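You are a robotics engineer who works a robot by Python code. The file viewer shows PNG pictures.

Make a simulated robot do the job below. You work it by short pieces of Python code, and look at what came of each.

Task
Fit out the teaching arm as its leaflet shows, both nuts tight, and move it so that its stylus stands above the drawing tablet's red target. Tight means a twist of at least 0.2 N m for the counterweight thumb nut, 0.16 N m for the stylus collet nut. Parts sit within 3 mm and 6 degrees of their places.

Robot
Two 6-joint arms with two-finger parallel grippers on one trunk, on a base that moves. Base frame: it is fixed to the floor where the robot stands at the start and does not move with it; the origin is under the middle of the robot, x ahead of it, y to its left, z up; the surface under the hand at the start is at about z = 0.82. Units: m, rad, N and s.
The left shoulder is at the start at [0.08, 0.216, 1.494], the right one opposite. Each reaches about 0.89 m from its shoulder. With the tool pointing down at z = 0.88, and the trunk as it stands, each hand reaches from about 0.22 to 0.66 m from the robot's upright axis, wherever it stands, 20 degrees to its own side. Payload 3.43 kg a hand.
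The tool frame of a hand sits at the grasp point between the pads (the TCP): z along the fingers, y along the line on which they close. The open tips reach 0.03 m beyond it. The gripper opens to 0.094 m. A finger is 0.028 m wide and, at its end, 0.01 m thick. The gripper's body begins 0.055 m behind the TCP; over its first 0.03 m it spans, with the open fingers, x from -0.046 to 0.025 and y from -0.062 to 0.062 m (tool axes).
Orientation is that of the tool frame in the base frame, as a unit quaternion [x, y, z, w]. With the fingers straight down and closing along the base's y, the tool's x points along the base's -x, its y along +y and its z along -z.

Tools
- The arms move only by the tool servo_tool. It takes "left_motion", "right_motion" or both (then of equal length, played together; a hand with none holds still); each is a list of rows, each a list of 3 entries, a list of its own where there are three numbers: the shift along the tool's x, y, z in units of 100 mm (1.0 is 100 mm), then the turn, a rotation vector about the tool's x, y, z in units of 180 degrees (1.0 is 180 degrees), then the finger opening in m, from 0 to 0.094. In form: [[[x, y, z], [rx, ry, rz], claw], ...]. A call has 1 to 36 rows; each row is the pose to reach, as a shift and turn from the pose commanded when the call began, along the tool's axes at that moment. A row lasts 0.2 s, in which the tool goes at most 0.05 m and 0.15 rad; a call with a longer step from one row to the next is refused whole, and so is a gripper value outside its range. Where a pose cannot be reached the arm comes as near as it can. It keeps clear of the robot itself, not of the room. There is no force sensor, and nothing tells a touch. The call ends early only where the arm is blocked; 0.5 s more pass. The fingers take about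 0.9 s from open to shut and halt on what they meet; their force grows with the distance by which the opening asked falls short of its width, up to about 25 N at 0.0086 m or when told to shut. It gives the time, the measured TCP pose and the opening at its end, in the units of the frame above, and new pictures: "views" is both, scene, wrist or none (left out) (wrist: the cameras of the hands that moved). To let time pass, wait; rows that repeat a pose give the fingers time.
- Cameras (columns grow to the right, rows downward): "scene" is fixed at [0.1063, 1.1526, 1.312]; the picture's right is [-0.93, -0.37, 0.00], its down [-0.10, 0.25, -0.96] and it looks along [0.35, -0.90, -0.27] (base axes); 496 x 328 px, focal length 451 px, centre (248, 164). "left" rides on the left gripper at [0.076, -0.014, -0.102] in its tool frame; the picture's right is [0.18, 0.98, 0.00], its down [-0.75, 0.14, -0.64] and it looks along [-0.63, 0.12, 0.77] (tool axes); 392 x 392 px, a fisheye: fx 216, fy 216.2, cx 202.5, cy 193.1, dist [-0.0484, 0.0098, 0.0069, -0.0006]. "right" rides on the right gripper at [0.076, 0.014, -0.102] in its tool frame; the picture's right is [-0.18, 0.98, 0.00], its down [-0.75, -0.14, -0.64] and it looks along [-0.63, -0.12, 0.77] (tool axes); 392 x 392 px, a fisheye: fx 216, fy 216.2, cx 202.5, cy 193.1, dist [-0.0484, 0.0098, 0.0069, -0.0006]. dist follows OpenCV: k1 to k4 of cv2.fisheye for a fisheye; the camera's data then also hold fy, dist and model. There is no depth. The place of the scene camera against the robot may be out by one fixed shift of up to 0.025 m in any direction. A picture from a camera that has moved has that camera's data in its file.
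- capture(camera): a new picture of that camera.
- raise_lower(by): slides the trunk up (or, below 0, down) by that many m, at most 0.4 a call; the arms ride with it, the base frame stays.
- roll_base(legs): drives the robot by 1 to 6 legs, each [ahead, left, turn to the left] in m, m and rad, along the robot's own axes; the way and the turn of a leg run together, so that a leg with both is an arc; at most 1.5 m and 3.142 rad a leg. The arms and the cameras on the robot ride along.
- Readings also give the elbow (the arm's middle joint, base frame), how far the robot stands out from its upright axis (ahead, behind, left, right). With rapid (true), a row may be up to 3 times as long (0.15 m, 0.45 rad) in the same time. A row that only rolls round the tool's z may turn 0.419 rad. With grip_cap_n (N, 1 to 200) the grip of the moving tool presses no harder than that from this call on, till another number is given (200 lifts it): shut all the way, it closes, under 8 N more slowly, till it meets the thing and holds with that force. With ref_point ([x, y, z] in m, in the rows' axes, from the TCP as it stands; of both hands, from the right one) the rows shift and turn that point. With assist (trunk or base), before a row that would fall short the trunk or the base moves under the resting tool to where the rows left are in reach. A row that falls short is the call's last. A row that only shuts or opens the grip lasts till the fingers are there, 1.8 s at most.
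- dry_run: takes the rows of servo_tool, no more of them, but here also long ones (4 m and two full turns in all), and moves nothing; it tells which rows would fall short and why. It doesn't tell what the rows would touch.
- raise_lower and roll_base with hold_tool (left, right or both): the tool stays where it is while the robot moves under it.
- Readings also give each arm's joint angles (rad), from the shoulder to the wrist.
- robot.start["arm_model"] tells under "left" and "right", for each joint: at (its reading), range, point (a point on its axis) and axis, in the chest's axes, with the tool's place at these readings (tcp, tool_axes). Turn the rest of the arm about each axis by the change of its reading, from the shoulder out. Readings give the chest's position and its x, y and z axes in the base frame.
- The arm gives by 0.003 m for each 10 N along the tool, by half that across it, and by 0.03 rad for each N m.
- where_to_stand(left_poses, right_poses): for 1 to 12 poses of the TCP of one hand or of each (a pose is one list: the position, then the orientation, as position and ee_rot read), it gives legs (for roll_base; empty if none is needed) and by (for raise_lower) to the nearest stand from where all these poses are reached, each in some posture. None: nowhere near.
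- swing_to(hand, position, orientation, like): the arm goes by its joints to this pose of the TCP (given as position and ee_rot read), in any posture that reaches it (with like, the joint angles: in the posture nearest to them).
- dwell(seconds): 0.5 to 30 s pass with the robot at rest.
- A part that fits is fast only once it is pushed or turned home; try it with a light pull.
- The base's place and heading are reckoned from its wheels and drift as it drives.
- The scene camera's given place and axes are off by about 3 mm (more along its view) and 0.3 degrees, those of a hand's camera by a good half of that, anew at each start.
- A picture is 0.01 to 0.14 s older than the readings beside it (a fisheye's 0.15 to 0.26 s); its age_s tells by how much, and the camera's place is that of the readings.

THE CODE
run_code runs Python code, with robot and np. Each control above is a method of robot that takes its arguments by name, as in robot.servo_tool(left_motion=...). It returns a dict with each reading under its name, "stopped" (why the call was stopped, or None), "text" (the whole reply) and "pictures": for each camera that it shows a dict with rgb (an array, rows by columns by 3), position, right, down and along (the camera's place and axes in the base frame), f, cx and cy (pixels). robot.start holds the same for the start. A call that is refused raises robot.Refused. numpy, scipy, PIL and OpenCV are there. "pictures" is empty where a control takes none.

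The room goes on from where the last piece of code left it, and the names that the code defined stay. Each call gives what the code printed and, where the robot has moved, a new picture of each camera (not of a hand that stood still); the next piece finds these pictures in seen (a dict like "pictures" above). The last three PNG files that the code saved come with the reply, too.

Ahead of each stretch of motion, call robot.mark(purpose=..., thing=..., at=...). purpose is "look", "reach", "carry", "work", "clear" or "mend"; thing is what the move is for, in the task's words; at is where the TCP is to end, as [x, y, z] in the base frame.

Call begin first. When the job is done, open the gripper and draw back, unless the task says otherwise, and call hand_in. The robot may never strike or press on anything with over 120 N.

Request:
begin()

```text
The code runs in /workdir/runs/start0.
time_s: 0.0
left_position: [0.5274, 0.4708, 1.0655]
left_ee_rot: [-0.001, 1.0, 0.0, 0.0]
left_width: 0.0939
left_joint angles: [0.52, 0.492, 0.0, 1.442, 0.0, -1.934, -0.52]
left_elbow: [0.2578, 0.3171, 1.1903]
right_position: [0.5033, -0.4034, 0.9995]
right_ee_rot: [0.0, 1.0, 0.0, 0.0]
right_width: 0.0941
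right_joint angles: [0.417, 0.309, 0.0, 1.52, 0.0, -1.829, -0.417]
right_elbow: [0.2124, -0.2758, 1.1593]
trunk travel left (down, up): [-0.825, 0.015]
robot x, y, heading: [0.0004, -0.0016, 0.005]
stands out: [0.578, 0.332, 0.533, 0.465]
chest position: [-0.0006, 0.0005, 1.4932]
chest axes: [[1.0, 0.0, -0.0002], [0.0, 1.0, 0.0], [0.0002, 0.0, 1.0]]
at 0 s; pictures: scene, right, left
```

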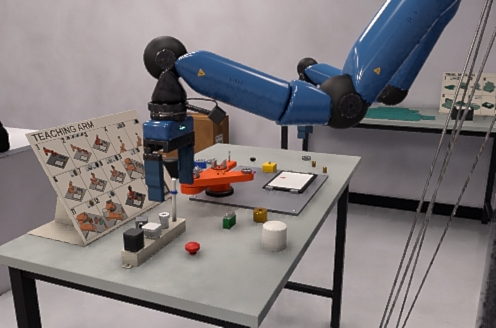

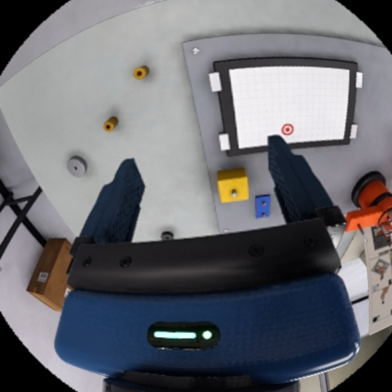

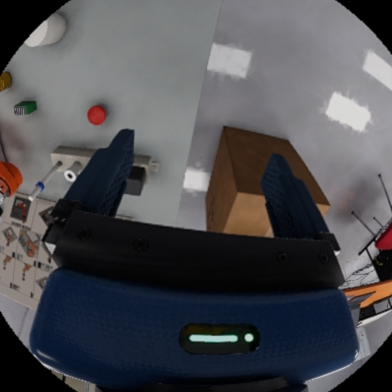

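```python
import cv2, json
from PIL import Image
print(robot.start.keys())
print(json.dumps(robot.start['arm_model'],default=str))
for k,v in robot.start['pictures'].items():
    print(k,{a:b for a,b in v.items() if a!='rgb'})
def up(p,name,box=None,s=3):
    im=p['rgb'] if isinstance(p,dict) else p
    if box: im=im[box[1]:box[3],box[0]:box[2]]
    Image.fromarray(np.ascontiguousarray(im)).resize((int(im.shape[1]*s),int(im.shape[0]*s)),Image.LANCZOS).save(name)
P=robot.start['pictures']
up(P['scene'],'a.png',(10,100,190,260),7)
up(P['scene'],'b.png',(110,130,350,280),6)
up(P['right'],'c.png',None,3)
```

```text
dict_keys(['stopped', 'text', 'time_s', 'left_position', 'left_ee_rot', 'left_width', 'left_joint angles', 'left_elbow', 'right_position', 'right_ee_rot', 'right_width', 'right_joint angles', 'right_elbow', 'trunk travel left (down, up)', 'robot x, y, heading', 'stands out', 'chest position', 'chest axes', 'pictures', 'arm_model'])
{"left": {"at": [0.52028, 0.49218, 0.0, 1.44199, 0.0, -1.93417, -0.52011], "range": [[-1.8675, 1.8675], [-1.15192, 2.16421], [0.0, 0.0], [0.03491, 2.56563], [-2.86234, 2.86234], [-2.00713, 2.00713], [-3.00197, 3.00197]], "point": [[0.0796, 0.2156, 0.1021], [0.0796, 0.2156, 0.0002], [0.1242, 0.2411, -0.0956], [0.2566, 0.317, -0.3016], [0.3505, 0.3707, -0.3001], [0.5256, 0.471, -0.2233], [0.5256, 0.471, -0.2933]], "axis": [[-0.0002, 0.0, 1.0], [0.4971, -0.8677, 0.0001], [0.0, 0.0, 0.0], [0.4971, -0.8677, 0.0001], [-0.811, -0.4646, -0.3557], [0.4971, -0.8677, 0.0001], [-0.0003, -0.0001, 1.0]], "slides": [false, false, false, false, false, false, false], "tcp": [0.5257, 0.4711, -0.4283], "tool_axes": [[-1.0, -0.0001, -0.0003], [-0.0001, 1.0, 0.0001], [0.0003, 0.0001, -1.0]]}, "right": {"at": [0.41783, 0.30945, 0.0, 1.51948, 0.0, -1.82911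, -0.41801], "range": [[-1.8675, 1.8675], [-1.15192, 2.16421], [0.0, 0.0], [0.03491, 2.56563], [-2.86234, 2.86234], [-2.00713, 2.00713], [-3.00197, 3.00197]], "point": [[0.0796, -0.2157, 0.1021], [0.0796, -0.2157, 0.0002], [0.1099, -0.2291, -0.1033], [0.2128, -0.2748, -0.3337], [0.3113, -0.3185, -0.3435], [0.5021, -0.4032, -0.2883], [0.5021, -0.4032, -0.3583]], "axis": [[0.0002, 0.0, -1.0], [-0.4058, -0.914, -0.0001], [0.0, 0.0, 0.0], [-0.4058, -0.914, -0.0001], [0.8836, -0.3924, 0.2556], [-0.4058, -0.914, -0.0001], [0.0002, 0.0, -1.0]], "slides": [false, false, false, false, false, false, false], "tcp": [0.5021, -0.4032, -0.4933], "tool_axes": [[-1.0, -0.0001, -0.0002], [-0.0001, 1.0, 0.0], [0.0002, 0.0, -1.0]]}}
scene {'position': array([0.1063, 1.1526, 1.312 ]), 'right': array([-0.9308, -0.3654,  0.    ]), 'down': array([-0.0969,  0.2468, -0.9642]), 'along': array([ 0.3524, -0.8975, -0.2651]), 'f': 450.6, 'cx': 248.0, 'cy': 164.0, 'age_s': 0.054}
right {'position': array([ 0.4266, -0.3881,  1.1019]), 'right': array([1.848e-01, 9.828e-01, 9.000e-04]), 'down': array([ 0.7528, -0.1422,  0.6428]), 'along': array([ 0.6318, -0.1181, -0.7661]), 'f': 216.0, 'cx': 202.5, 'cy': 193.1, 'fy': 216.2, 'dist': array([-0.0484,  0.0098,  0.0069, -0.0006]), 'model': 'fisheye', 'age_s': 0.223}
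left {'position': array([0.4497, 0.4571, 1.1676]), 'right': array([-0.1849,  0.9828,  0.    ]), 'down': array([0.7527, 0.1416, 0.643 ]), 'along': array([ 0.6319,  0.1189, -0.7659]), 'f': 216.0, 'cx': 202.5, 'cy': 193.1, 'fy': 216.2, 'dist': array([-0.0484,  0.0098,  0.0069, -0.0006]), 'model': 'fisheye', 'age_s': 0.226}
at 0 s; pictures: a.png, b.png, c.png
```

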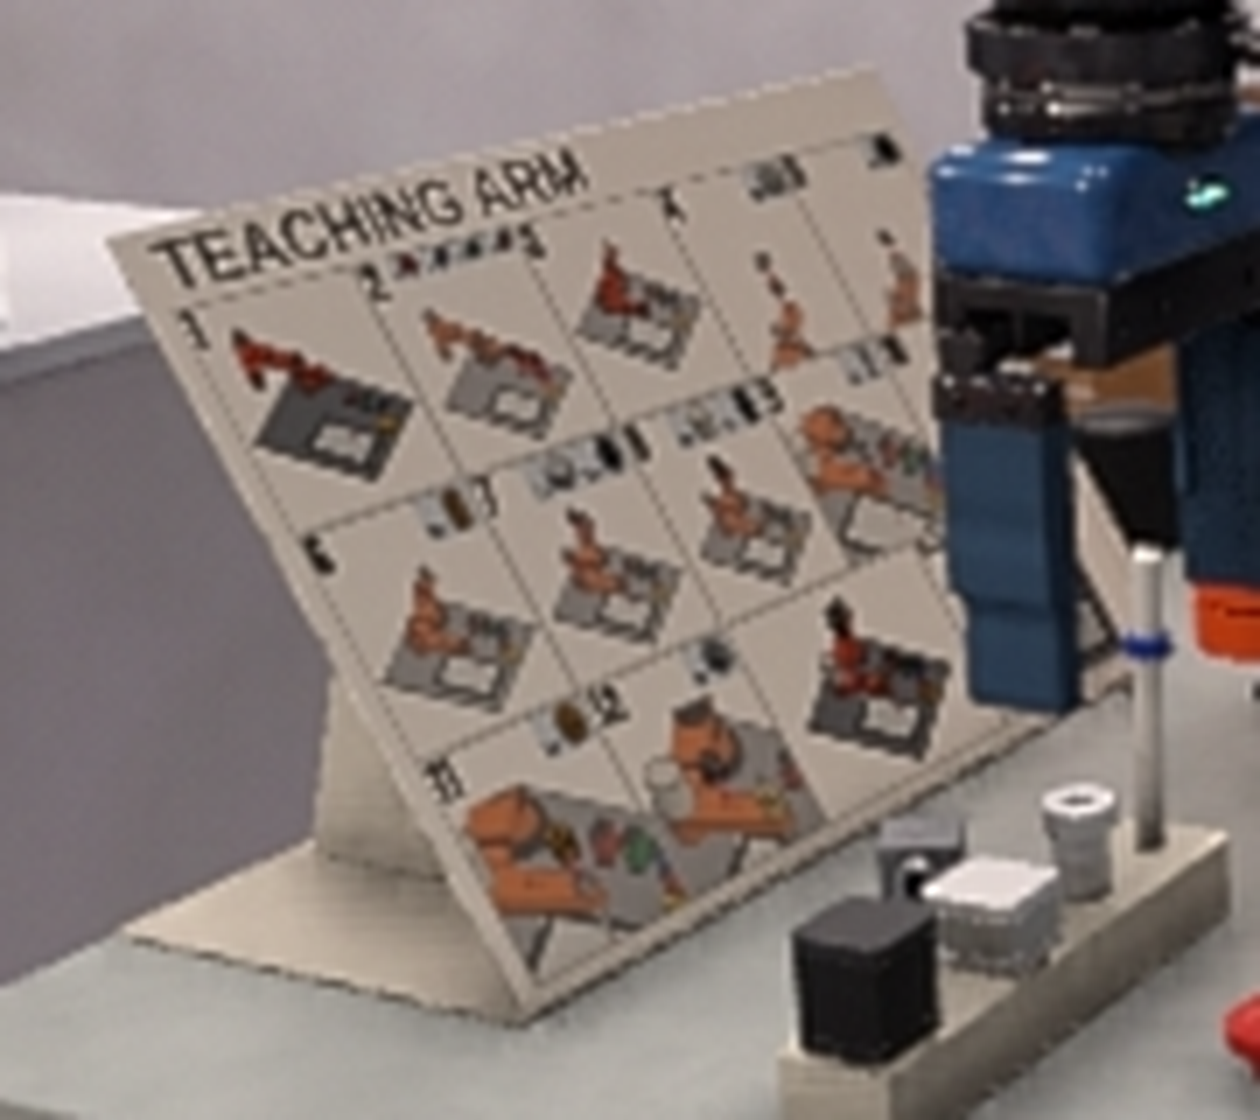

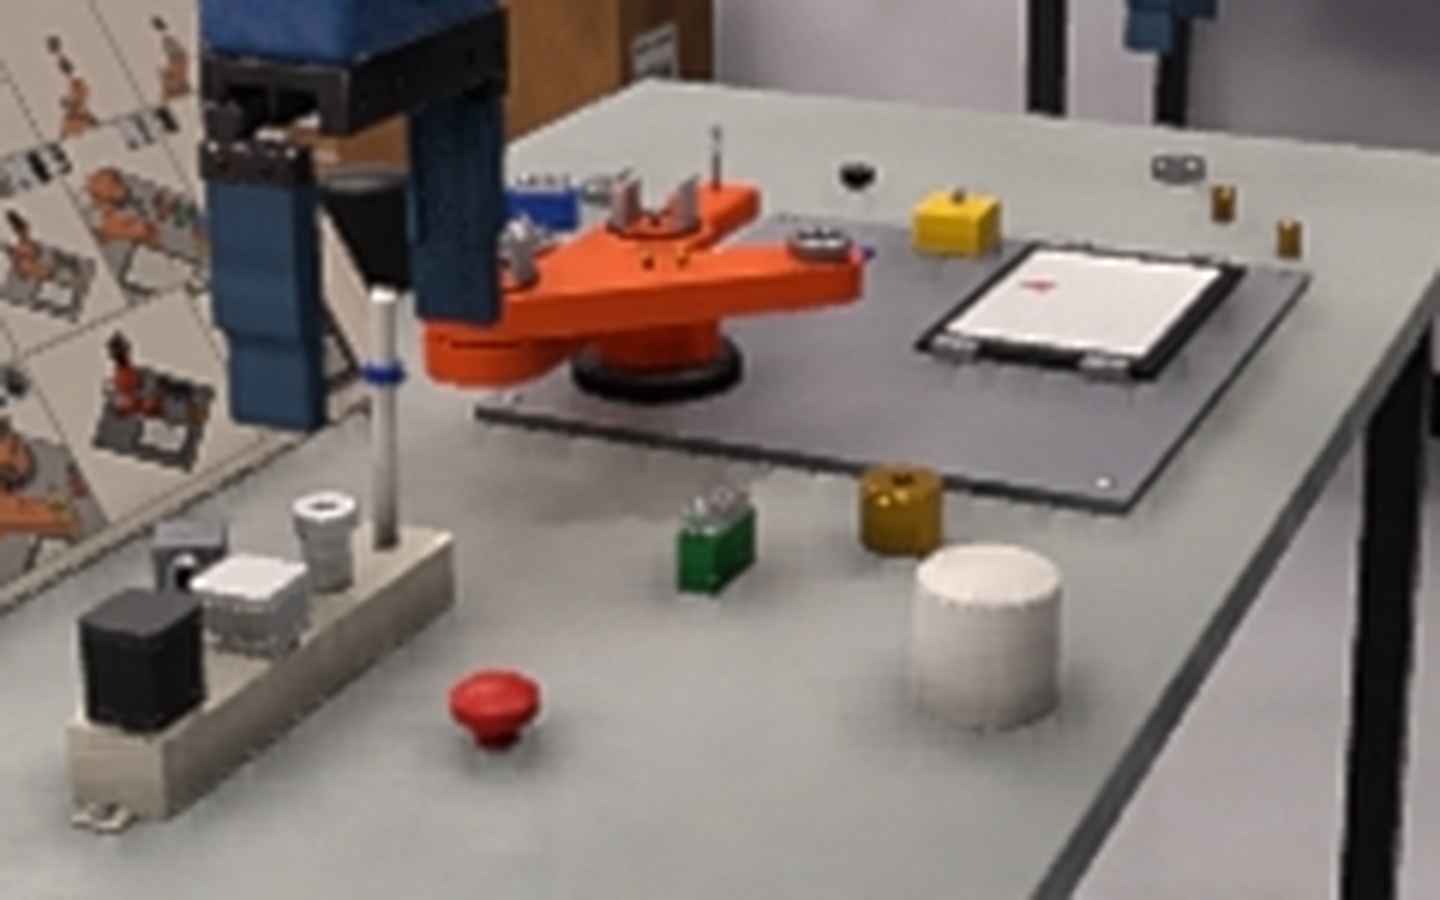

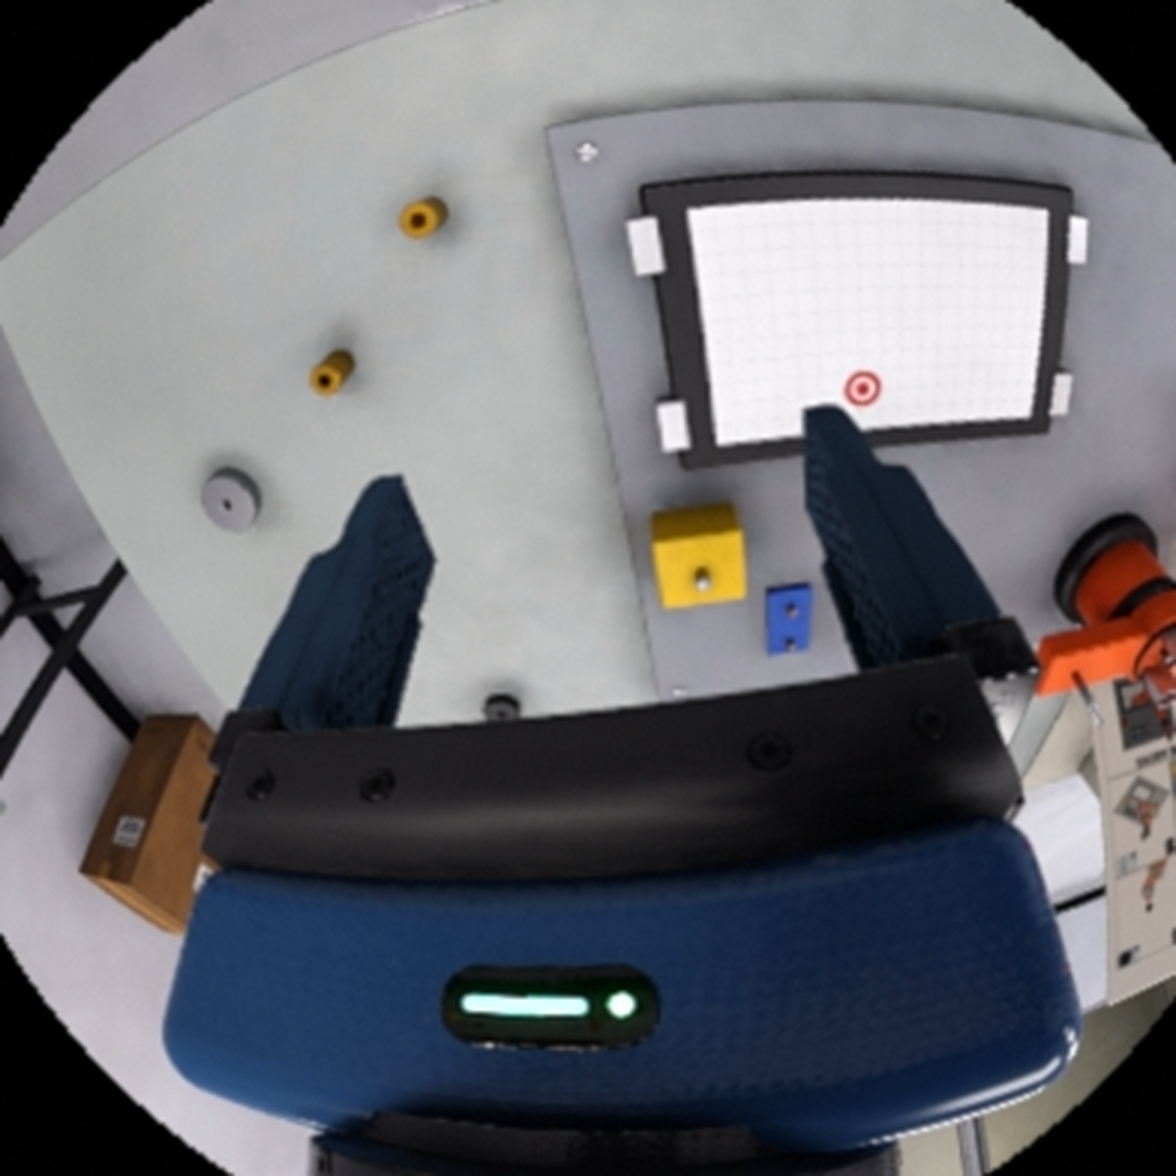

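```python
from scipy.spatial.transform import Rotation as Rot, Slerp
def Rc(p): return np.array([p['right'],p['down'],p['along']],float)
def ray(p,u,v):
    R=Rc(p)
    if p.get('model')=='fisheye':
        x=(u-p['cx'])/p['f']; y=(v-p['cy'])/p['fy']; rd=np.hypot(x,y); k=p['dist']; t=rd
        for _ in range(20):
            f=t*(1+k[0]*t**2+k[1]*t**4+k[2]*t**6+k[3]*t**8)-rd
            t-=f/(1+3*k[0]*t**2+5*k[1]*t**4+7*k[2]*t**6+9*k[3]*t**8)
        d=np.array([np.sin(t)*x/max(rd,1e-9),np.sin(t)*y/max(rd,1e-9),np.cos(t)])
    else:
        d=np.array([(u-p['cx'])/p['f'],(v-p['cy'])/p['f'],1.]); d/=np.linalg.norm(d)
    d=R.T@d
    return np.array(p['position'],float),d/np.linalg.norm(d)
def proj(p,X):
    X=np.asarray(X,float); c=(X-np.array(p['position']))@Rc(p).T
    if p.get('model')=='fisheye':
        r=np.hypot(c[...,0],c[...,1]); t=np.arctan2(r,c[...,2]); k=p['dist']
        rd=t*(1+k[0]*t**2+k[1]*t**4+k[2]*t**6+k[3]*t**8)
        return np.stack([p['cx']+p['f']*rd*c[...,0]/np.maximum(r,1e-12),p['cy']+p['fy']*rd*c[...,1]/np.maximum(r,1e-12)],-1)
    return np.stack([p['cx']+p['f']*c[...,0]/c[...,2],p['cy']+p['f']*c[...,1]/c[...,2]],-1)
def onz(p,u,v,z):
    o,d=ray(p,u,v); return o+d*(z-o[2])/d[2]
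def tri(*obs):
    A=np.zeros((3,3));b=np.zeros(3);rs=[]
    for p,u,v in obs:
        o,d=ray(p,u,v); M=np.eye(3)-np.outer(d,d); A+=M;b+=M@o; rs.append((o,M))
    X=np.linalg.solve(A,b)
    return X.round(4),[round(float(np.linalg.norm(M@(X-o))),4) for o,M in rs]
def avg(cam,n=6):
    ps=[robot.capture(camera=cam)['pictures'][cam] for _ in range(n)]
    p=dict(ps[-1]); p['rgb']=np.mean([q['rgb'].astype(float) for q in ps],0).round().astype(np.uint8); 
    return p
S0=avg('scene',8); L0=avg('left',4); R0=avg('right',4)
print(np.abs(S0['rgb'].astype(float)-P['scene']['rgb']).mean())
up(S0,'a.png',(10,100,190,260),7)
up(L0,'b.png',(0,0,200,330),4)
up(S0,'c.png',(160,130,340,225),8)
```

```text
0.6233506261473905
at 0 s; pictures: a.png, b.png, c.png
```

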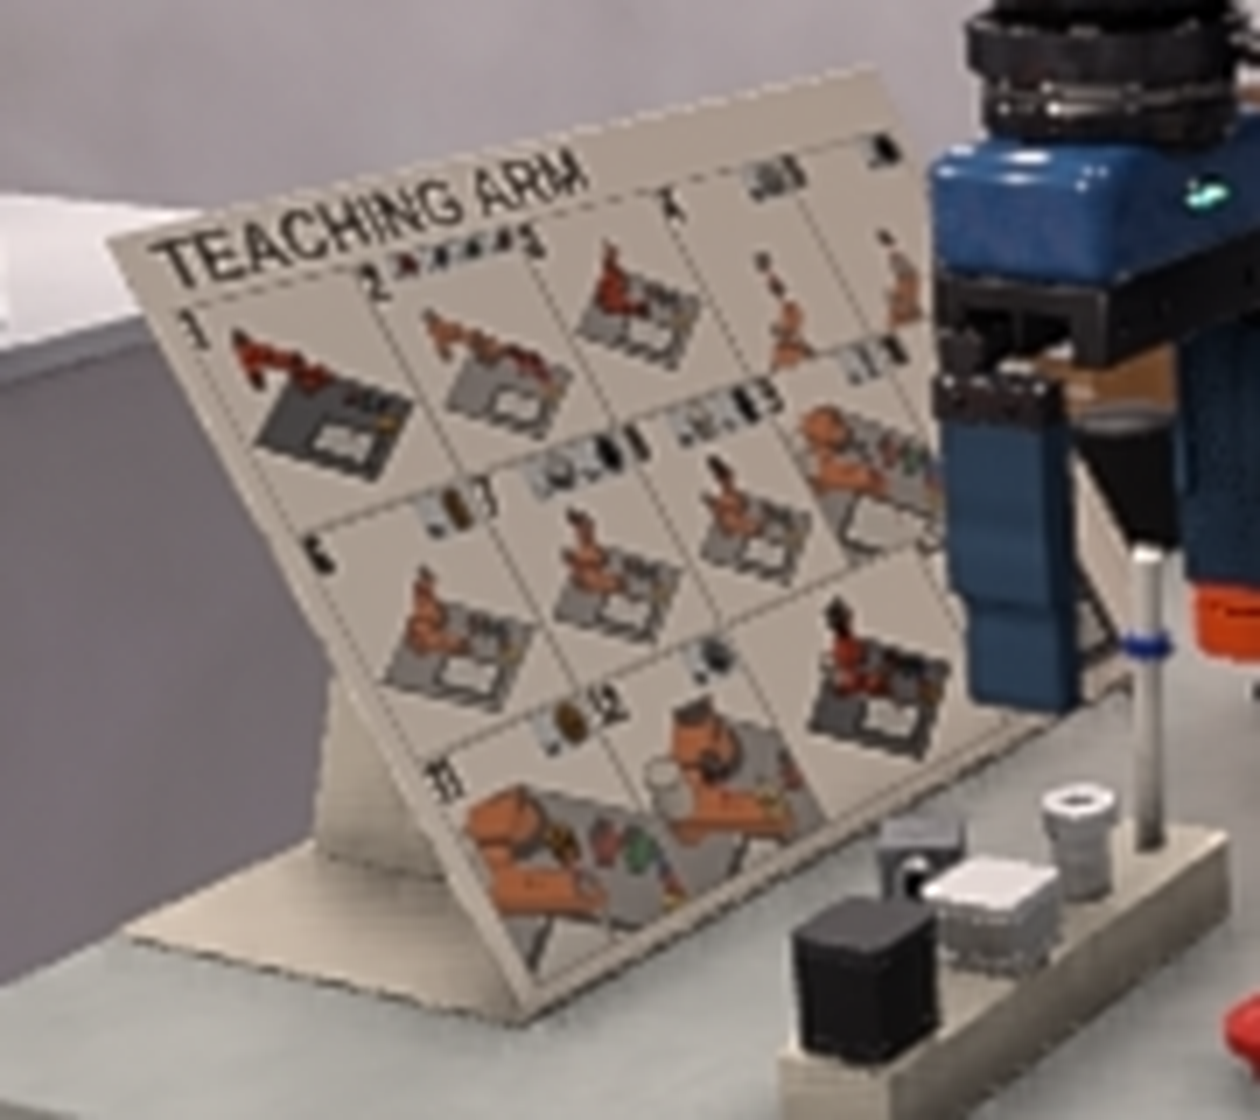

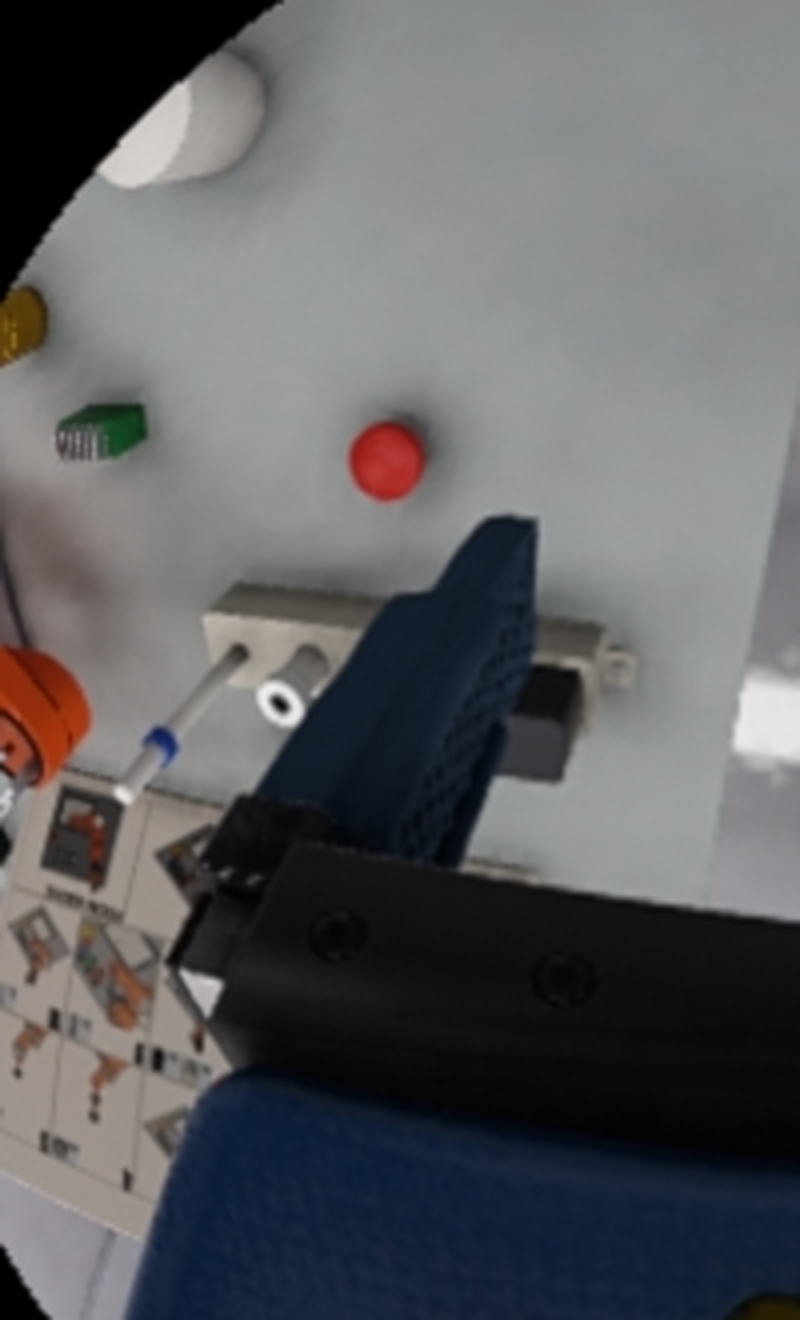

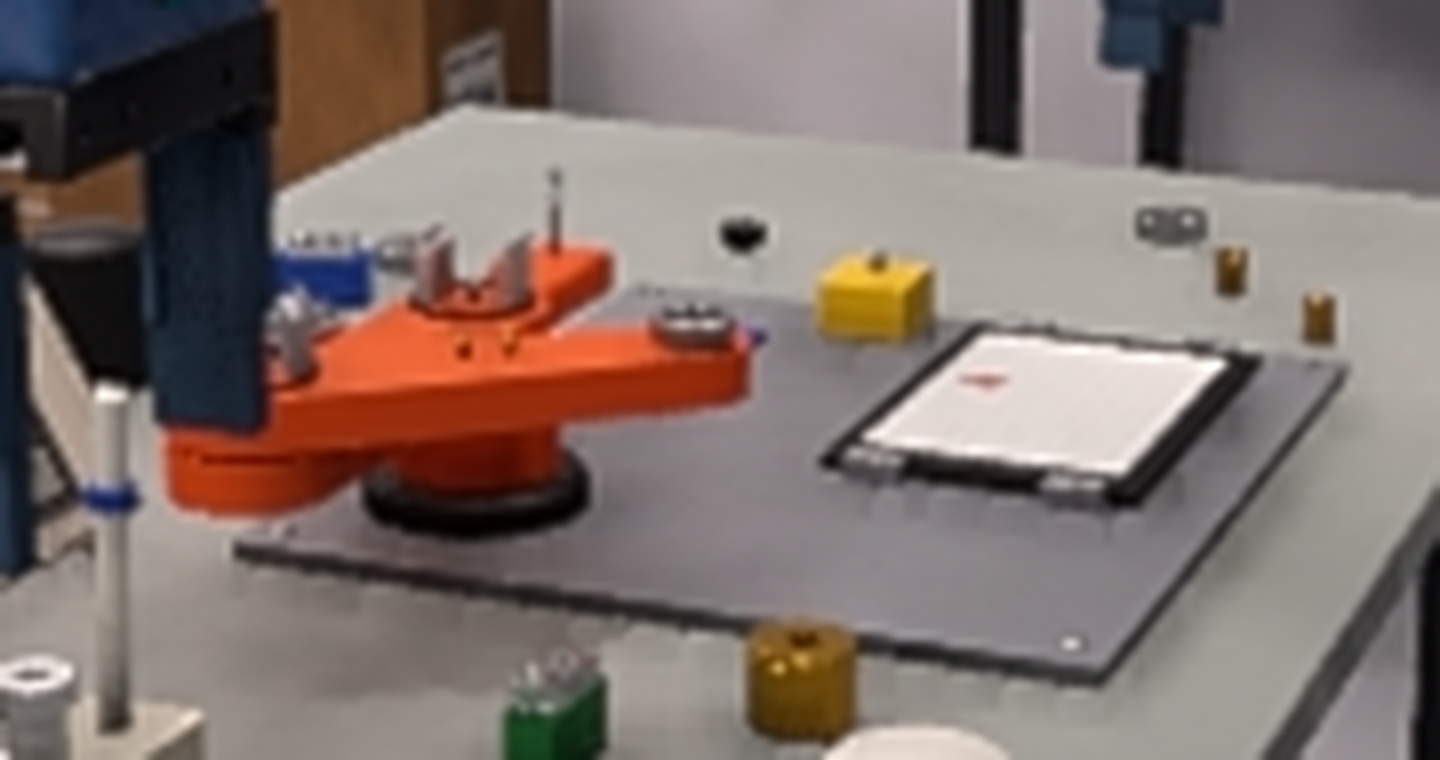

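```python
def sb(x,y): return (S0,110+x/6-.5,130+y/6-.5)
def sa(x,y): return (S0,10+x/7-.5,100+y/7-.5)
def lb(x,y): return (L0,x/4-.5,y/4-.5)
def rb(x,y): return (R0,x/3-.5,y/3-.5)
print('red',tri(sb(495,690),lb(387,460)))
print('stylus top',tri(sb(382,292),lb(122,793)))
print('stylus bot',tri(sb(386,545),lb(238,655)))
print('collet top',tri(sb(324,506),lb(281,703)))
print('yellow stud',tri(sb(958,192),rb(702,582)))
print('target',tri(sb(1040,286),rb(862,388)))
print('plate corner',tri(sb(1309,273),rb(547,127)))
print('brass1',tri(sb(1289,222),rb(418,220)))
print('brass2',tri(sb(1223,188),rb(324,380)))
print('grey disc',tri(sb(1178,162),rb(227,505)))
print('black nut',tri(sb(857,170),rb(502,712)))
print('stud',tri(sb(716,128),rb(1100,722)))
for n,pt in dict(lbl=sa(527,1020),lbr=sb(370,405),tablecorner=sb(652,80),green=sb(715,590),brass=sb(902,545),white=sb(988,700),pc1=sb(1128,510),pc2=sb(477,412),base=sb(657,380)).items():
    print(n,onz(*pt,0.82).round(3))
for pt in [(0,248),(257,317),(361,157)]: print(onz(S0,*pt,0.82).round(3))
# top view
def topview(p,x0,x1,y0,y1,z,res=0.001):
    xs=np.arange(x1,x0,-res); ys=np.arange(y1,y0,-res)
    X=np.stack(np.broadcast_arrays(xs[:,None],ys[None,:],z),-1)
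    uv=proj(p,X).astype(np.float32)
    return cv2.remap(p['rgb'],uv[...,0],uv[...,1],cv2.INTER_CUBIC)
Image.fromarray(topview(R0,0.2,0.9,-0.7,0.5,0.82)).save('a.png')
Image.fromarray(topview(L0,0.2,0.9,-0.5,0.7,0.82)).save('b.png')
```

```text
red (array([0.5779, 0.3038, 0.8527]), [0.0018, 0.0018])
stylus top (array([0.67  , 0.2201, 0.9783]), [0.0032, 0.0032])
stylus bot (array([0.6808, 0.211 , 0.8614]), [0.0016, 0.0016])
collet top (array([0.6792, 0.2587, 0.8967]), [0.0026, 0.0026])
yellow stud (array([ 0.623 , -0.381 ,  0.8763]), [0.0013, 0.0013])
target (array([ 0.5455, -0.2974,  0.8495]), [0.0011, 0.0011])
plate corner (array([ 0.4136, -0.4109,  0.8395]), [0.0039, 0.0039])
brass1 (array([ 0.4378, -0.465 ,  0.8551]), [0.0036, 0.0036])
brass2 (array([ 0.4929, -0.5256,  0.857 ]), [0.0022, 0.0022])
grey disc (array([ 0.5454, -0.6187,  0.8472]), [0.0011, 0.0011])
black nut (array([ 0.7405, -0.5174,  0.8442]), [0.0036, 0.0036])
stud (array([ 0.6942, -0.1746,  0.9558]), [0.003, 0.003])
lbl [0.86  0.345 0.82 ]
lbr [ 0.845 -0.045  0.82 ]
tablecorner [ 1.043 -0.828  0.82 ]
green [0.57  0.115 0.82 ]
brass [0.509 0.035 0.82 ]
white [0.419 0.178 0.82 ]
pc1 [ 0.422 -0.047  0.82 ]
pc2 [ 0.786 -0.056  0.82 ]
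base [ 0.718 -0.139  0.82 ]
[1.043 0.433 0.82 ]
[0.356 0.471 0.82 ]
[ 0.343 -0.801  0.82 ]
at 0 s; pictures: a.png, b.png
```

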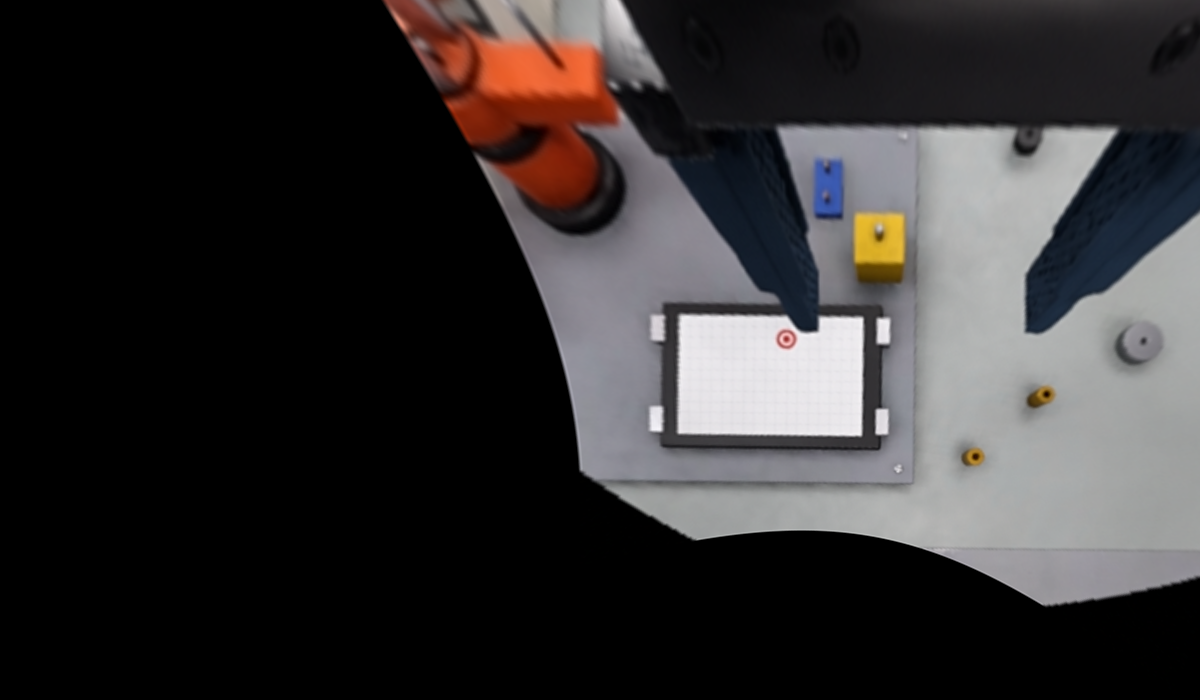

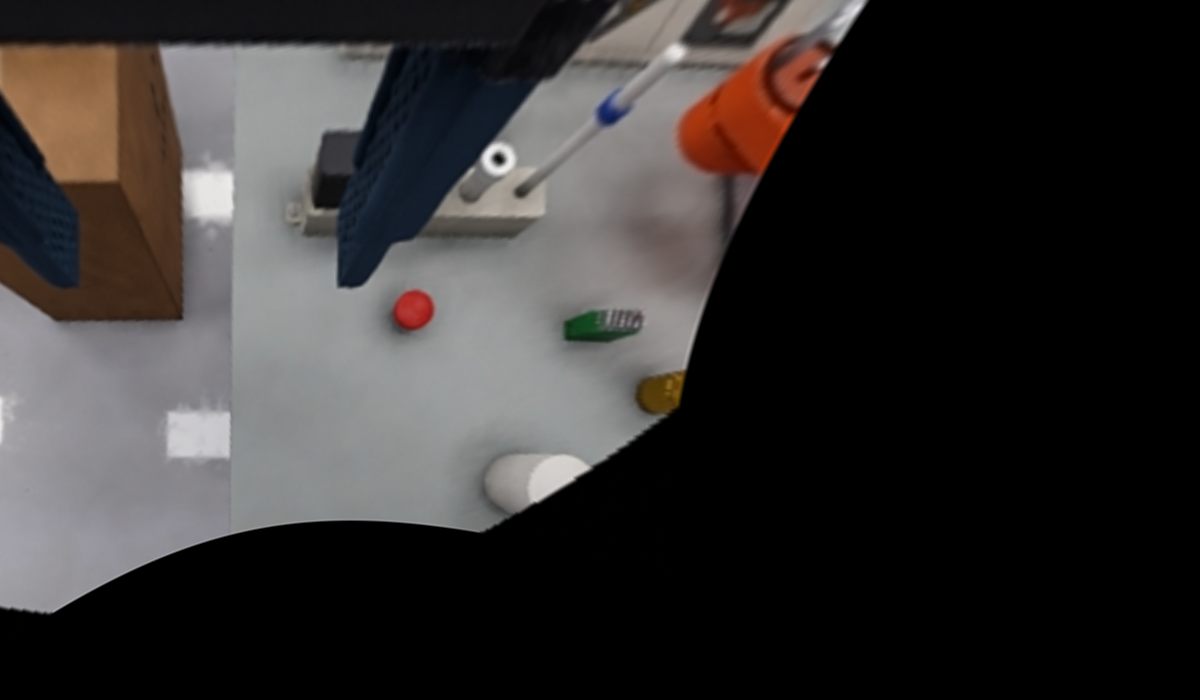

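```python
def ony(p,u,v,y):
    o,d=ray(p,u,v); return o+d*(y-o[1])/d[1]
print('tl',ony(*sa(108,240),0.345),'tr',ony(*sa(878,66),-0.045))
print(onz(*lb(60,770),0.825),onz(*lb(245,805),0.825),onz(*lb(540,872),0.825))
AM=robot.start['arm_model']
def fk(h,q,chest):
    m=AM[h]; R=np.eye(3); t=np.zeros(3); pts=[]
    for i in range(7):
        a=np.array(m['axis'][i]); p=np.array(m['point'][i]); pts.append(R@p+t+chest)
        if np.linalg.norm(a)<.5: continue
        Ri=Rot.from_rotvec(a/np.linalg.norm(a)*(q[i]-m['at'][i])).as_matrix()
        t=t+R@(p-Ri@p); R=R@Ri
    return R@np.array(m['tcp'])+t+chest, R@np.array(m['tool_axes']).T, np.array(pts)
from scipy.optimize import least_squares
def ik(h,pos,R,chest,q0=None):
    m=AM[h]; idx=[0,1,3,4,5,6]; rg=np.array(m['range'])[idx]
    q0=np.array(m['at'] if q0 is None else q0,float)
    def f(x):
        q=np.zeros(7);q[idx]=x; p,Rr,_=fk(h,q,chest)
        return np.r_[p-pos,0.2*Rot.from_matrix(Rr@R.T).as_rotvec()]
    s=least_squares(f,np.clip(q0[idx],rg[:,0]+1e-3,rg[:,1]-1e-3),bounds=(rg[:,0],rg[:,1]))
    q=np.zeros(7);q[idx]=s.x
    return q.round(3),round(float(np.linalg.norm(s.fun)),4),fk(h,q,chest)[2][3].round(3)
RD=np.diag([-1.,1,-1])
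def ori(yaw=0,pitch=0,roll=0):
    # yaw about base z (deg); pitch>0 tips the fingers ahead
    return (Rot.from_euler('z',yaw,degrees=True)*Rot.from_euler('y',-pitch,degrees=True)*Rot.from_euler('x',roll,degrees=True)).as_matrix()@RD
print(ori(0,45))
for cz in [1.493,1.4,1.3,1.2]:
    for h,pos,R in [('left',[0.8,0.15,1.03],ori(0,45)),('left',[0.68,0.21,0.96],ori()),('left',[0.68,0.35,0.88],ori()),('right',[0.74,-0.52,0.84],ori()),('left',[0.42,0.18,0.85],ori()),('right',[0.44,-0.46,0.85],ori())]:
        print(cz,h,pos,ik(h,np.array(pos),R,np.array([0,0,cz])))
```

```text
tl [1.00922495 0.345      1.09119972] tr [ 0.96271828 -0.045       1.10104132]
[ 0.83105503 -0.03727801  0.825     ] [0.82562174 0.15433033 0.825     ] [0.83769942 0.3638933  0.825     ]
[[-0.70710678  0.          0.70710678]
 [ 0.          1.          0.        ]
 [-0.70710678  0.         -0.70710678]]
1.493 left [0.8, 0.15, 1.03] (array([-0.114,  0.722,  0.   ,  0.741, -0.127, -0.685,  0.179]), 0.0, array([0.345, 0.185, 1.246]))
1.493 left [0.68, 0.21, 0.96] (array([-0.009,  0.968,  0.   ,  0.218,  0.   , -1.186,  0.009]), 0.0002, array([0.399, 0.213, 1.318]))
1.493 left [0.68, 0.35, 0.88] (array([ 0.22 ,  0.861,  0.   ,  0.218,  0.   , -0.951, -0.22 ]), 0.0423, array([0.371, 0.281, 1.285]))
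1.493 right [0.74, -0.52, 0.84] (array([ 0.432,  0.858,  0.   ,  0.218, -0.   , -0.727, -0.432]), 0.1374, array([ 0.351, -0.341,  1.284]))
1.493 left [0.42, 0.18, 0.85] (array([-0.104, -0.016,  0.   ,  1.465,  0.   , -1.449,  0.104]), 0.0, array([0.111, 0.212, 1.13 ]))
1.493 right [0.44, -0.46, 0.85] (array([ 0.596,  0.266,  0.   ,  1.108, -0.   , -1.374, -0.596]), 0.0, array([ 0.188, -0.289,  1.153]))
1.4 left [0.8, 0.15, 1.03] (array([-0.114,  0.696,  0.   ,  1.082, -0.095, -0.998,  0.132]), 0.0, array([0.339, 0.186, 1.146]))
1.4 left [0.68, 0.21, 0.96] (array([-0.009,  0.778,  0.   ,  0.9  ,  0.   , -1.678,  0.009]), 0.0, array([0.36 , 0.213, 1.168]))
1.4 left [0.68, 0.35, 0.88] (array([ 0.22 ,  0.993,  0.   ,  0.218, -0.   , -1.193, -0.22 ]), 0.0054, array([0.396, 0.286, 1.233]))
1.4 right [0.74, -0.52, 0.84] (array([ 0.432,  0.972,  0.   ,  0.218, -0.   , -0.906, -0.432]), 0.0964, array([ 0.37 , -0.35 ,  1.226]))
1.4 left [0.42, 0.18, 0.85] (array([-0.104, -0.039,  0.   ,  1.783,  0.   , -1.744,  0.104]), 0.0, array([0.103, 0.213, 1.037]))
1.4 right [0.44, -0.46, 0.85] (array([ 0.596,  0.221,  0.   ,  1.466, -0.   , -1.688, -0.596]), 0.0, array([ 0.175, -0.281,  1.055]))
1.3 left [0.8, 0.15, 1.03] (array([-0.114,  0.769,  0.   ,  1.267, -0.084, -1.255,  0.107]), 0.0, array([0.357, 0.184, 1.066]))
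1.3 left [0.68, 0.21, 0.96] (array([-0.009,  0.826,  0.   ,  1.123,  0.   , -1.95 ,  0.009]), 0.0, array([0.371, 0.213, 1.082]))
1.3 left [0.68, 0.35, 0.88] (array([ 0.22 ,  0.844,  0.   ,  0.836, -0.   , -1.68 , -0.22 ]), 0.0, array([0.368, 0.28 , 1.087]))
1.3 right [0.74, -0.52, 0.84] (array([ 0.432,  1.106,  0.   ,  0.218, -0.   , -1.116, -0.432]), 0.0638, array([ 0.389, -0.358,  1.171]))
1.3 left [0.42, 0.18, 0.85] (array([-0.104, -0.005,  0.   ,  2.049,  0.   , -2.007,  0.104]), 0.0092, array([0.115, 0.212, 0.938]))
1.3 right [0.44, -0.46, 0.85] (array([ 0.596,  0.263,  0.   ,  1.725, -0.   , -1.989, -0.596]), 0.0, array([ 0.187, -0.289,  0.96 ]))
1.2 left [0.8, 0.15, 1.03] (array([-0.114,  0.905,  0.   ,  1.34 , -0.081, -1.463,  0.089]), 0.0, array([0.386, 0.181, 1.006]))
1.2 left [0.68, 0.21, 0.96] (array([-0.009,  0.982,  0.   ,  1.084, -0.   , -2.007,  0.009]), 0.0368, array([0.402, 0.213, 1.03 ]))
1.2 left [0.68, 0.35, 0.88] (array([ 0.22 ,  0.896,  0.   ,  1.05 , -0.   , -1.947, -0.22 ]), 0.0, array([0.378, 0.283, 1.003]))
1.2 right [0.74, -0.52, 0.84] (array([ 0.432,  1.247,  0.   ,  0.218, -0.   , -1.318, -0.432]), 0.0425, array([ 0.402, -0.364,  1.12 ]))
1.2 left [0.42, 0.18, 0.85] (array([-0.104, -0.036,  0.   ,  2.311, -0.   , -2.007,  0.104]), 0.0633, array([0.104, 0.213, 0.837]))
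1.2 right [0.44, -0.46, 0.85] (array([ 0.596,  0.255,  0.   ,  1.968, -0.   , -2.007, -0.596]), 0.0526, array([ 0.185, -0.287,  0.859]))
at 0 s; pictures: none, as the robot has not moved
```

```python
im=cv2.resize(S0['rgb'],None,fx=3,fy=3,interpolation=cv2.INTER_CUBIC)
for X in [[0,0,z] for z in np.arange(0.3,1.5,0.1)]+[[x,0,0.82] for x in np.arange(0,0.4,0.1)]:
    uv=proj(S0,X); cv2.circle(im,tuple(int(a) for a in (uv*3+1)),4,(255,0,0),-1)
Image.fromarray(im).save('a.png')
q=[0,1,0,0]
print(robot.where_to_stand(left_poses=[[0.68,0.35,0.88]+q,[0.68,0.21,1.03]+q,[0.42,0.18,0.85]+q,[0.71,-0.13,0.97]+q],right_poses=[[0.74,-0.52,0.84]+q,[0.44,-0.46,0.84]+q,[0.7,-0.17,1.0]+q])['text'])
```

```text
legs: None
by: None
at 0 s; pictures: scene, a.png
```

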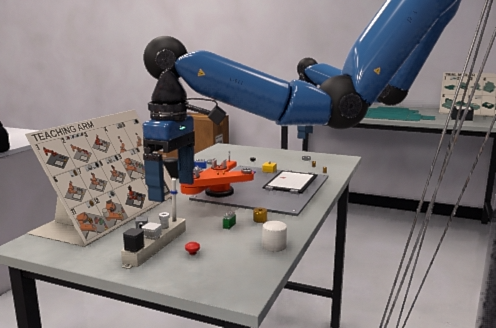

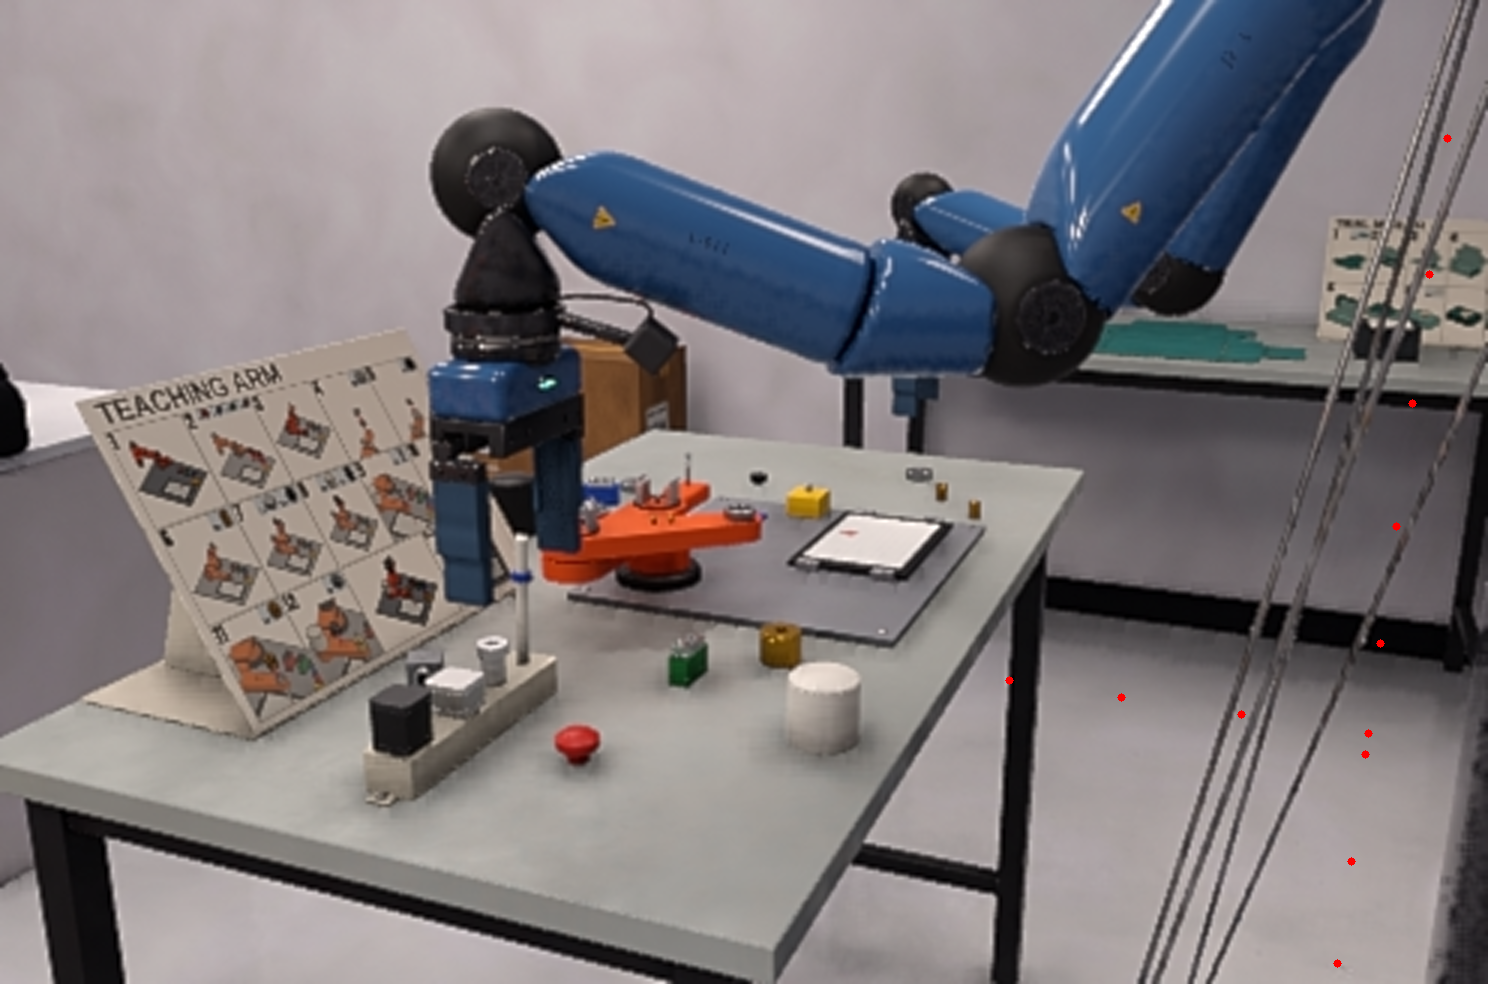

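```python
for cx,cz in [(0.12,1.493),(0.12,1.42),(0.12,1.38),(0.15,1.42)]:
    for h,pos,R in [('left',[0.86,0.17,1.08],ori(0,45)),('left',[0.68,0.21,1.03],ori()),('left',[0.68,0.35,0.88],ori()),('left',[0.71,-0.13,0.95],ori()),('left',[0.6,-0.15,1.05],ori()),('right',[0.74,-0.52,0.84],ori()),('left',[0.42,0.18,0.85],ori()),('left',[0.42,0.18,1.0],ori()),('right',[0.44,-0.46,0.85],ori()),('right',[0.44,-0.46,0.97],ori())]:
        print(cx,cz,h,pos,ik(h,np.array(pos),R,np.array([cx,0,cz])))
```

```text
0.12 1.493 left [0.86, 0.17, 1.08] (array([-0.088,  0.478,  0.   ,  1.322, -0.073, -1.019,  0.101]), 0.0, array([0.399, 0.198, 1.189]))
0.12 1.493 left [0.68, 0.21, 1.03] (array([-0.012,  0.375,  0.   ,  1.517,  0.   , -1.893,  0.012]), 0.0, array([0.367, 0.214, 1.17 ]))
0.12 1.493 left [0.68, 0.35, 0.88] (array([ 0.273,  0.464,  0.   ,  0.902, -0.   , -1.366, -0.273]), 0.0, array([0.388, 0.268, 1.186]))
0.12 1.493 left [0.71, -0.13, 0.95] (array([-0.595,  0.96 ,  0.   ,  0.218,  0.   , -1.131,  0.595]), 0.0143, array([0.463, 0.037, 1.316]))
0.12 1.493 left [0.6, -0.15, 1.05] (array([-0.74 ,  0.567,  0.   ,  1.268,  0.   , -1.836,  0.74 ]), 0.0, array([0.367, 0.063, 1.208]))
0.12 1.493 right [0.74, -0.52, 0.84] (array([ 0.513,  0.81 ,  0.   ,  0.218, -0.   , -0.845, -0.513]), 0.0647, array([ 0.451, -0.357,  1.27 ]))
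0.12 1.493 left [0.42, 0.18, 0.85] (array([-0.16 , -0.338,  0.   ,  1.759,  0.   , -1.421,  0.16 ]), 0.0, array([0.115, 0.229, 1.139]))
0.12 1.493 left [0.42, 0.18, 1.0] (array([-0.16 , -0.351,  0.   ,  2.242,  0.   , -1.891,  0.16 ]), 0.0, array([0.111, 0.23 , 1.14 ]))
0.12 1.493 right [0.44, -0.46, 0.85] (array([ 0.794, -0.014,  0.   ,  1.463, -0.   , -1.449, -0.794]), 0.0, array([ 0.222, -0.238,  1.13 ]))
0.12 1.493 right [0.44, -0.46, 0.97] (array([ 0.794, -0.03 ,  0.   ,  1.858, -0.   , -1.829, -0.794]), 0.0, array([ 0.218, -0.234,  1.13 ]))
0.12 1.42 left [0.86, 0.17, 1.08] (array([-0.088,  0.525,  0.   ,  1.479, -0.066, -1.222,  0.085]), 0.0, array([0.412, 0.197, 1.125]))
0.12 1.42 left [0.68, 0.21, 1.03] (array([-0.012,  0.403,  0.   ,  1.676,  0.   , -2.007,  0.012]), 0.019, array([0.376, 0.214, 1.101]))
0.12 1.42 left [0.68, 0.35, 0.88] (array([ 0.273,  0.413,  0.   ,  1.216, -0.   , -1.63 , -0.273]), 0.0, array([0.373, 0.264, 1.103]))
0.12 1.42 left [0.71, -0.13, 0.95] (array([-0.595,  0.88 ,  0.   ,  0.608,  0.   , -1.489,  0.595]), 0.0, array([0.45 , 0.046, 1.218]))
0.12 1.42 left [0.6, -0.15, 1.05] (array([-0.74 ,  0.616,  0.   ,  1.408,  0.   , -2.007,  0.74 ]), 0.0054, array([0.377, 0.054, 1.146]))
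0.12 1.42 right [0.74, -0.52, 0.84] (array([ 0.513,  0.909,  0.   ,  0.218, -0.   , -1.029, -0.513]), 0.0312, array([ 0.469, -0.367,  1.227]))
0.12 1.42 left [0.42, 0.18, 0.85] (array([-0.16 , -0.369,  0.   ,  2.013,  0.   , -1.644,  0.16 ]), 0.0, array([0.105, 0.231, 1.069]))
0.12 1.42 left [0.42, 0.18, 1.0] (array([-0.16 , -0.354,  0.   ,  2.447,  0.   , -2.007,  0.16 ]), 0.0203, array([0.11 , 0.23 , 1.067]))
0.12 1.42 right [0.44, -0.46, 0.85] (array([ 0.794, -0.039,  0.   ,  1.72 , -0.   , -1.682, -0.794]), 0.0, array([ 0.216, -0.232,  1.057]))
0.12 1.42 right [0.44, -0.46, 0.97] (array([ 0.794, -0.003,  0.   ,  2.048, -0.   , -2.007, -0.794]), 0.0091, array([ 0.225, -0.241,  1.058]))
0.12 1.38 left [0.86, 0.17, 1.08] (array([-0.088,  0.566,  0.   ,  1.542, -0.064, -1.325,  0.078]), 0.0, array([0.424, 0.196, 1.094]))
0.12 1.38 left [0.68, 0.21, 1.03] (array([-0.012,  0.404,  0.   ,  1.765, -0.   , -2.007,  0.012]), 0.0414, array([0.376, 0.214, 1.062]))
0.12 1.38 left [0.68, 0.35, 0.88] (array([ 0.273,  0.414,  0.   ,  1.34 , -0.   , -1.755, -0.273]), 0.0, array([0.373, 0.264, 1.063]))
0.12 1.38 left [0.71, -0.13, 0.95] (array([-0.595,  0.851,  0.   ,  0.791,  0.   , -1.642,  0.595]), 0.0, array([0.446, 0.049, 1.169]))
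0.12 1.38 left [0.6, -0.15, 1.05] (array([-0.74 ,  0.633,  0.   ,  1.468,  0.   , -2.007,  0.74 ]), 0.0281, array([0.38 , 0.051, 1.11 ]))
0.12 1.38 right [0.74, -0.52, 0.84] (array([ 0.513,  0.966,  0.   ,  0.218, -0.   , -1.132, -0.513]), 0.0157, array([ 0.478, -0.372,  1.205]))
0.12 1.38 left [0.42, 0.18, 0.85] (array([-0.16 , -0.367,  0.   ,  2.136,  0.   , -1.77 ,  0.16 ]), 0.0, array([0.105, 0.231, 1.029]))
0.12 1.38 left [0.42, 0.18, 1.0] (array([-0.16 , -0.379,  0.   ,  2.559,  0.   , -2.007,  0.16 ]), 0.0408, array([0.101, 0.232, 1.03 ]))
0.12 1.38 right [0.44, -0.46, 0.85] (array([ 0.794, -0.032,  0.   ,  1.839, -0.   , -1.807, -0.794]), 0.0, array([ 0.217, -0.234,  1.017]))
0.12 1.38 right [0.44, -0.46, 0.97] (array([ 0.794, -0.02 ,  0.   ,  2.158, -0.   , -2.007, -0.794]), 0.0311, array([ 0.22 , -0.237,  1.017]))
0.15 1.42 left [0.86, 0.17, 1.08] (array([-0.094,  0.445,  0.   ,  1.612, -0.069, -1.275,  0.087]), 0.0, array([0.418, 0.198, 1.109]))
0.15 1.42 left [0.68, 0.21, 1.03] (array([-0.012,  0.304,  0.   ,  1.811,  0.   , -2.007,  0.013]), 0.0274, array([0.374, 0.214, 1.086]))
0.15 1.42 left [0.68, 0.35, 0.88] (array([ 0.29 ,  0.323,  0.   ,  1.353, -0.   , -1.676, -0.29 ]), 0.0, array([0.374, 0.259, 1.088]))
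0.15 1.42 left [0.71, -0.13, 0.95] (array([-0.624,  0.745,  0.   ,  0.866,  0.   , -1.612,  0.624]), 0.0, array([0.451, 0.056, 1.179]))
0.15 1.42 left [0.6, -0.15, 1.05] (array([-0.779,  0.541,  0.   ,  1.52 ,  0.   , -2.007,  0.779]), 0.0156, array([0.385, 0.062, 1.129]))
0.15 1.42 right [0.74, -0.52, 0.84] (array([ 0.538,  0.898,  0.   ,  0.218, -0.   , -1.07 , -0.538]), 0.0143, array([ 0.493, -0.373,  1.223]))
0.15 1.42 left [0.42, 0.18, 0.85] (array([-0.185, -0.453,  0.   ,  2.067,  0.   , -1.615,  0.185]), 0.0, array([0.107, 0.239, 1.078]))
0.15 1.42 left [0.42, 0.18, 1.0] (array([-0.185, -0.435,  0.   ,  2.509,  0.   , -2.007,  0.185]), 0.0158, array([0.113, 0.238, 1.076]))
0.15 1.42 right [0.44, -0.46, 0.85] (array([ 0.86 , -0.095,  0.   ,  1.778, -0.   , -1.684, -0.86 ]), 0.0, array([ 0.231, -0.218,  1.056]))
0.15 1.42 right [0.44, -0.46, 0.97] (array([ 0.86 , -0.06 ,  0.   ,  2.109, -0.   , -2.007, -0.86 ]), 0.0099, array([ 0.24 , -0.227,  1.056]))
at 0 s; pictures: none, as the robot has not moved
```

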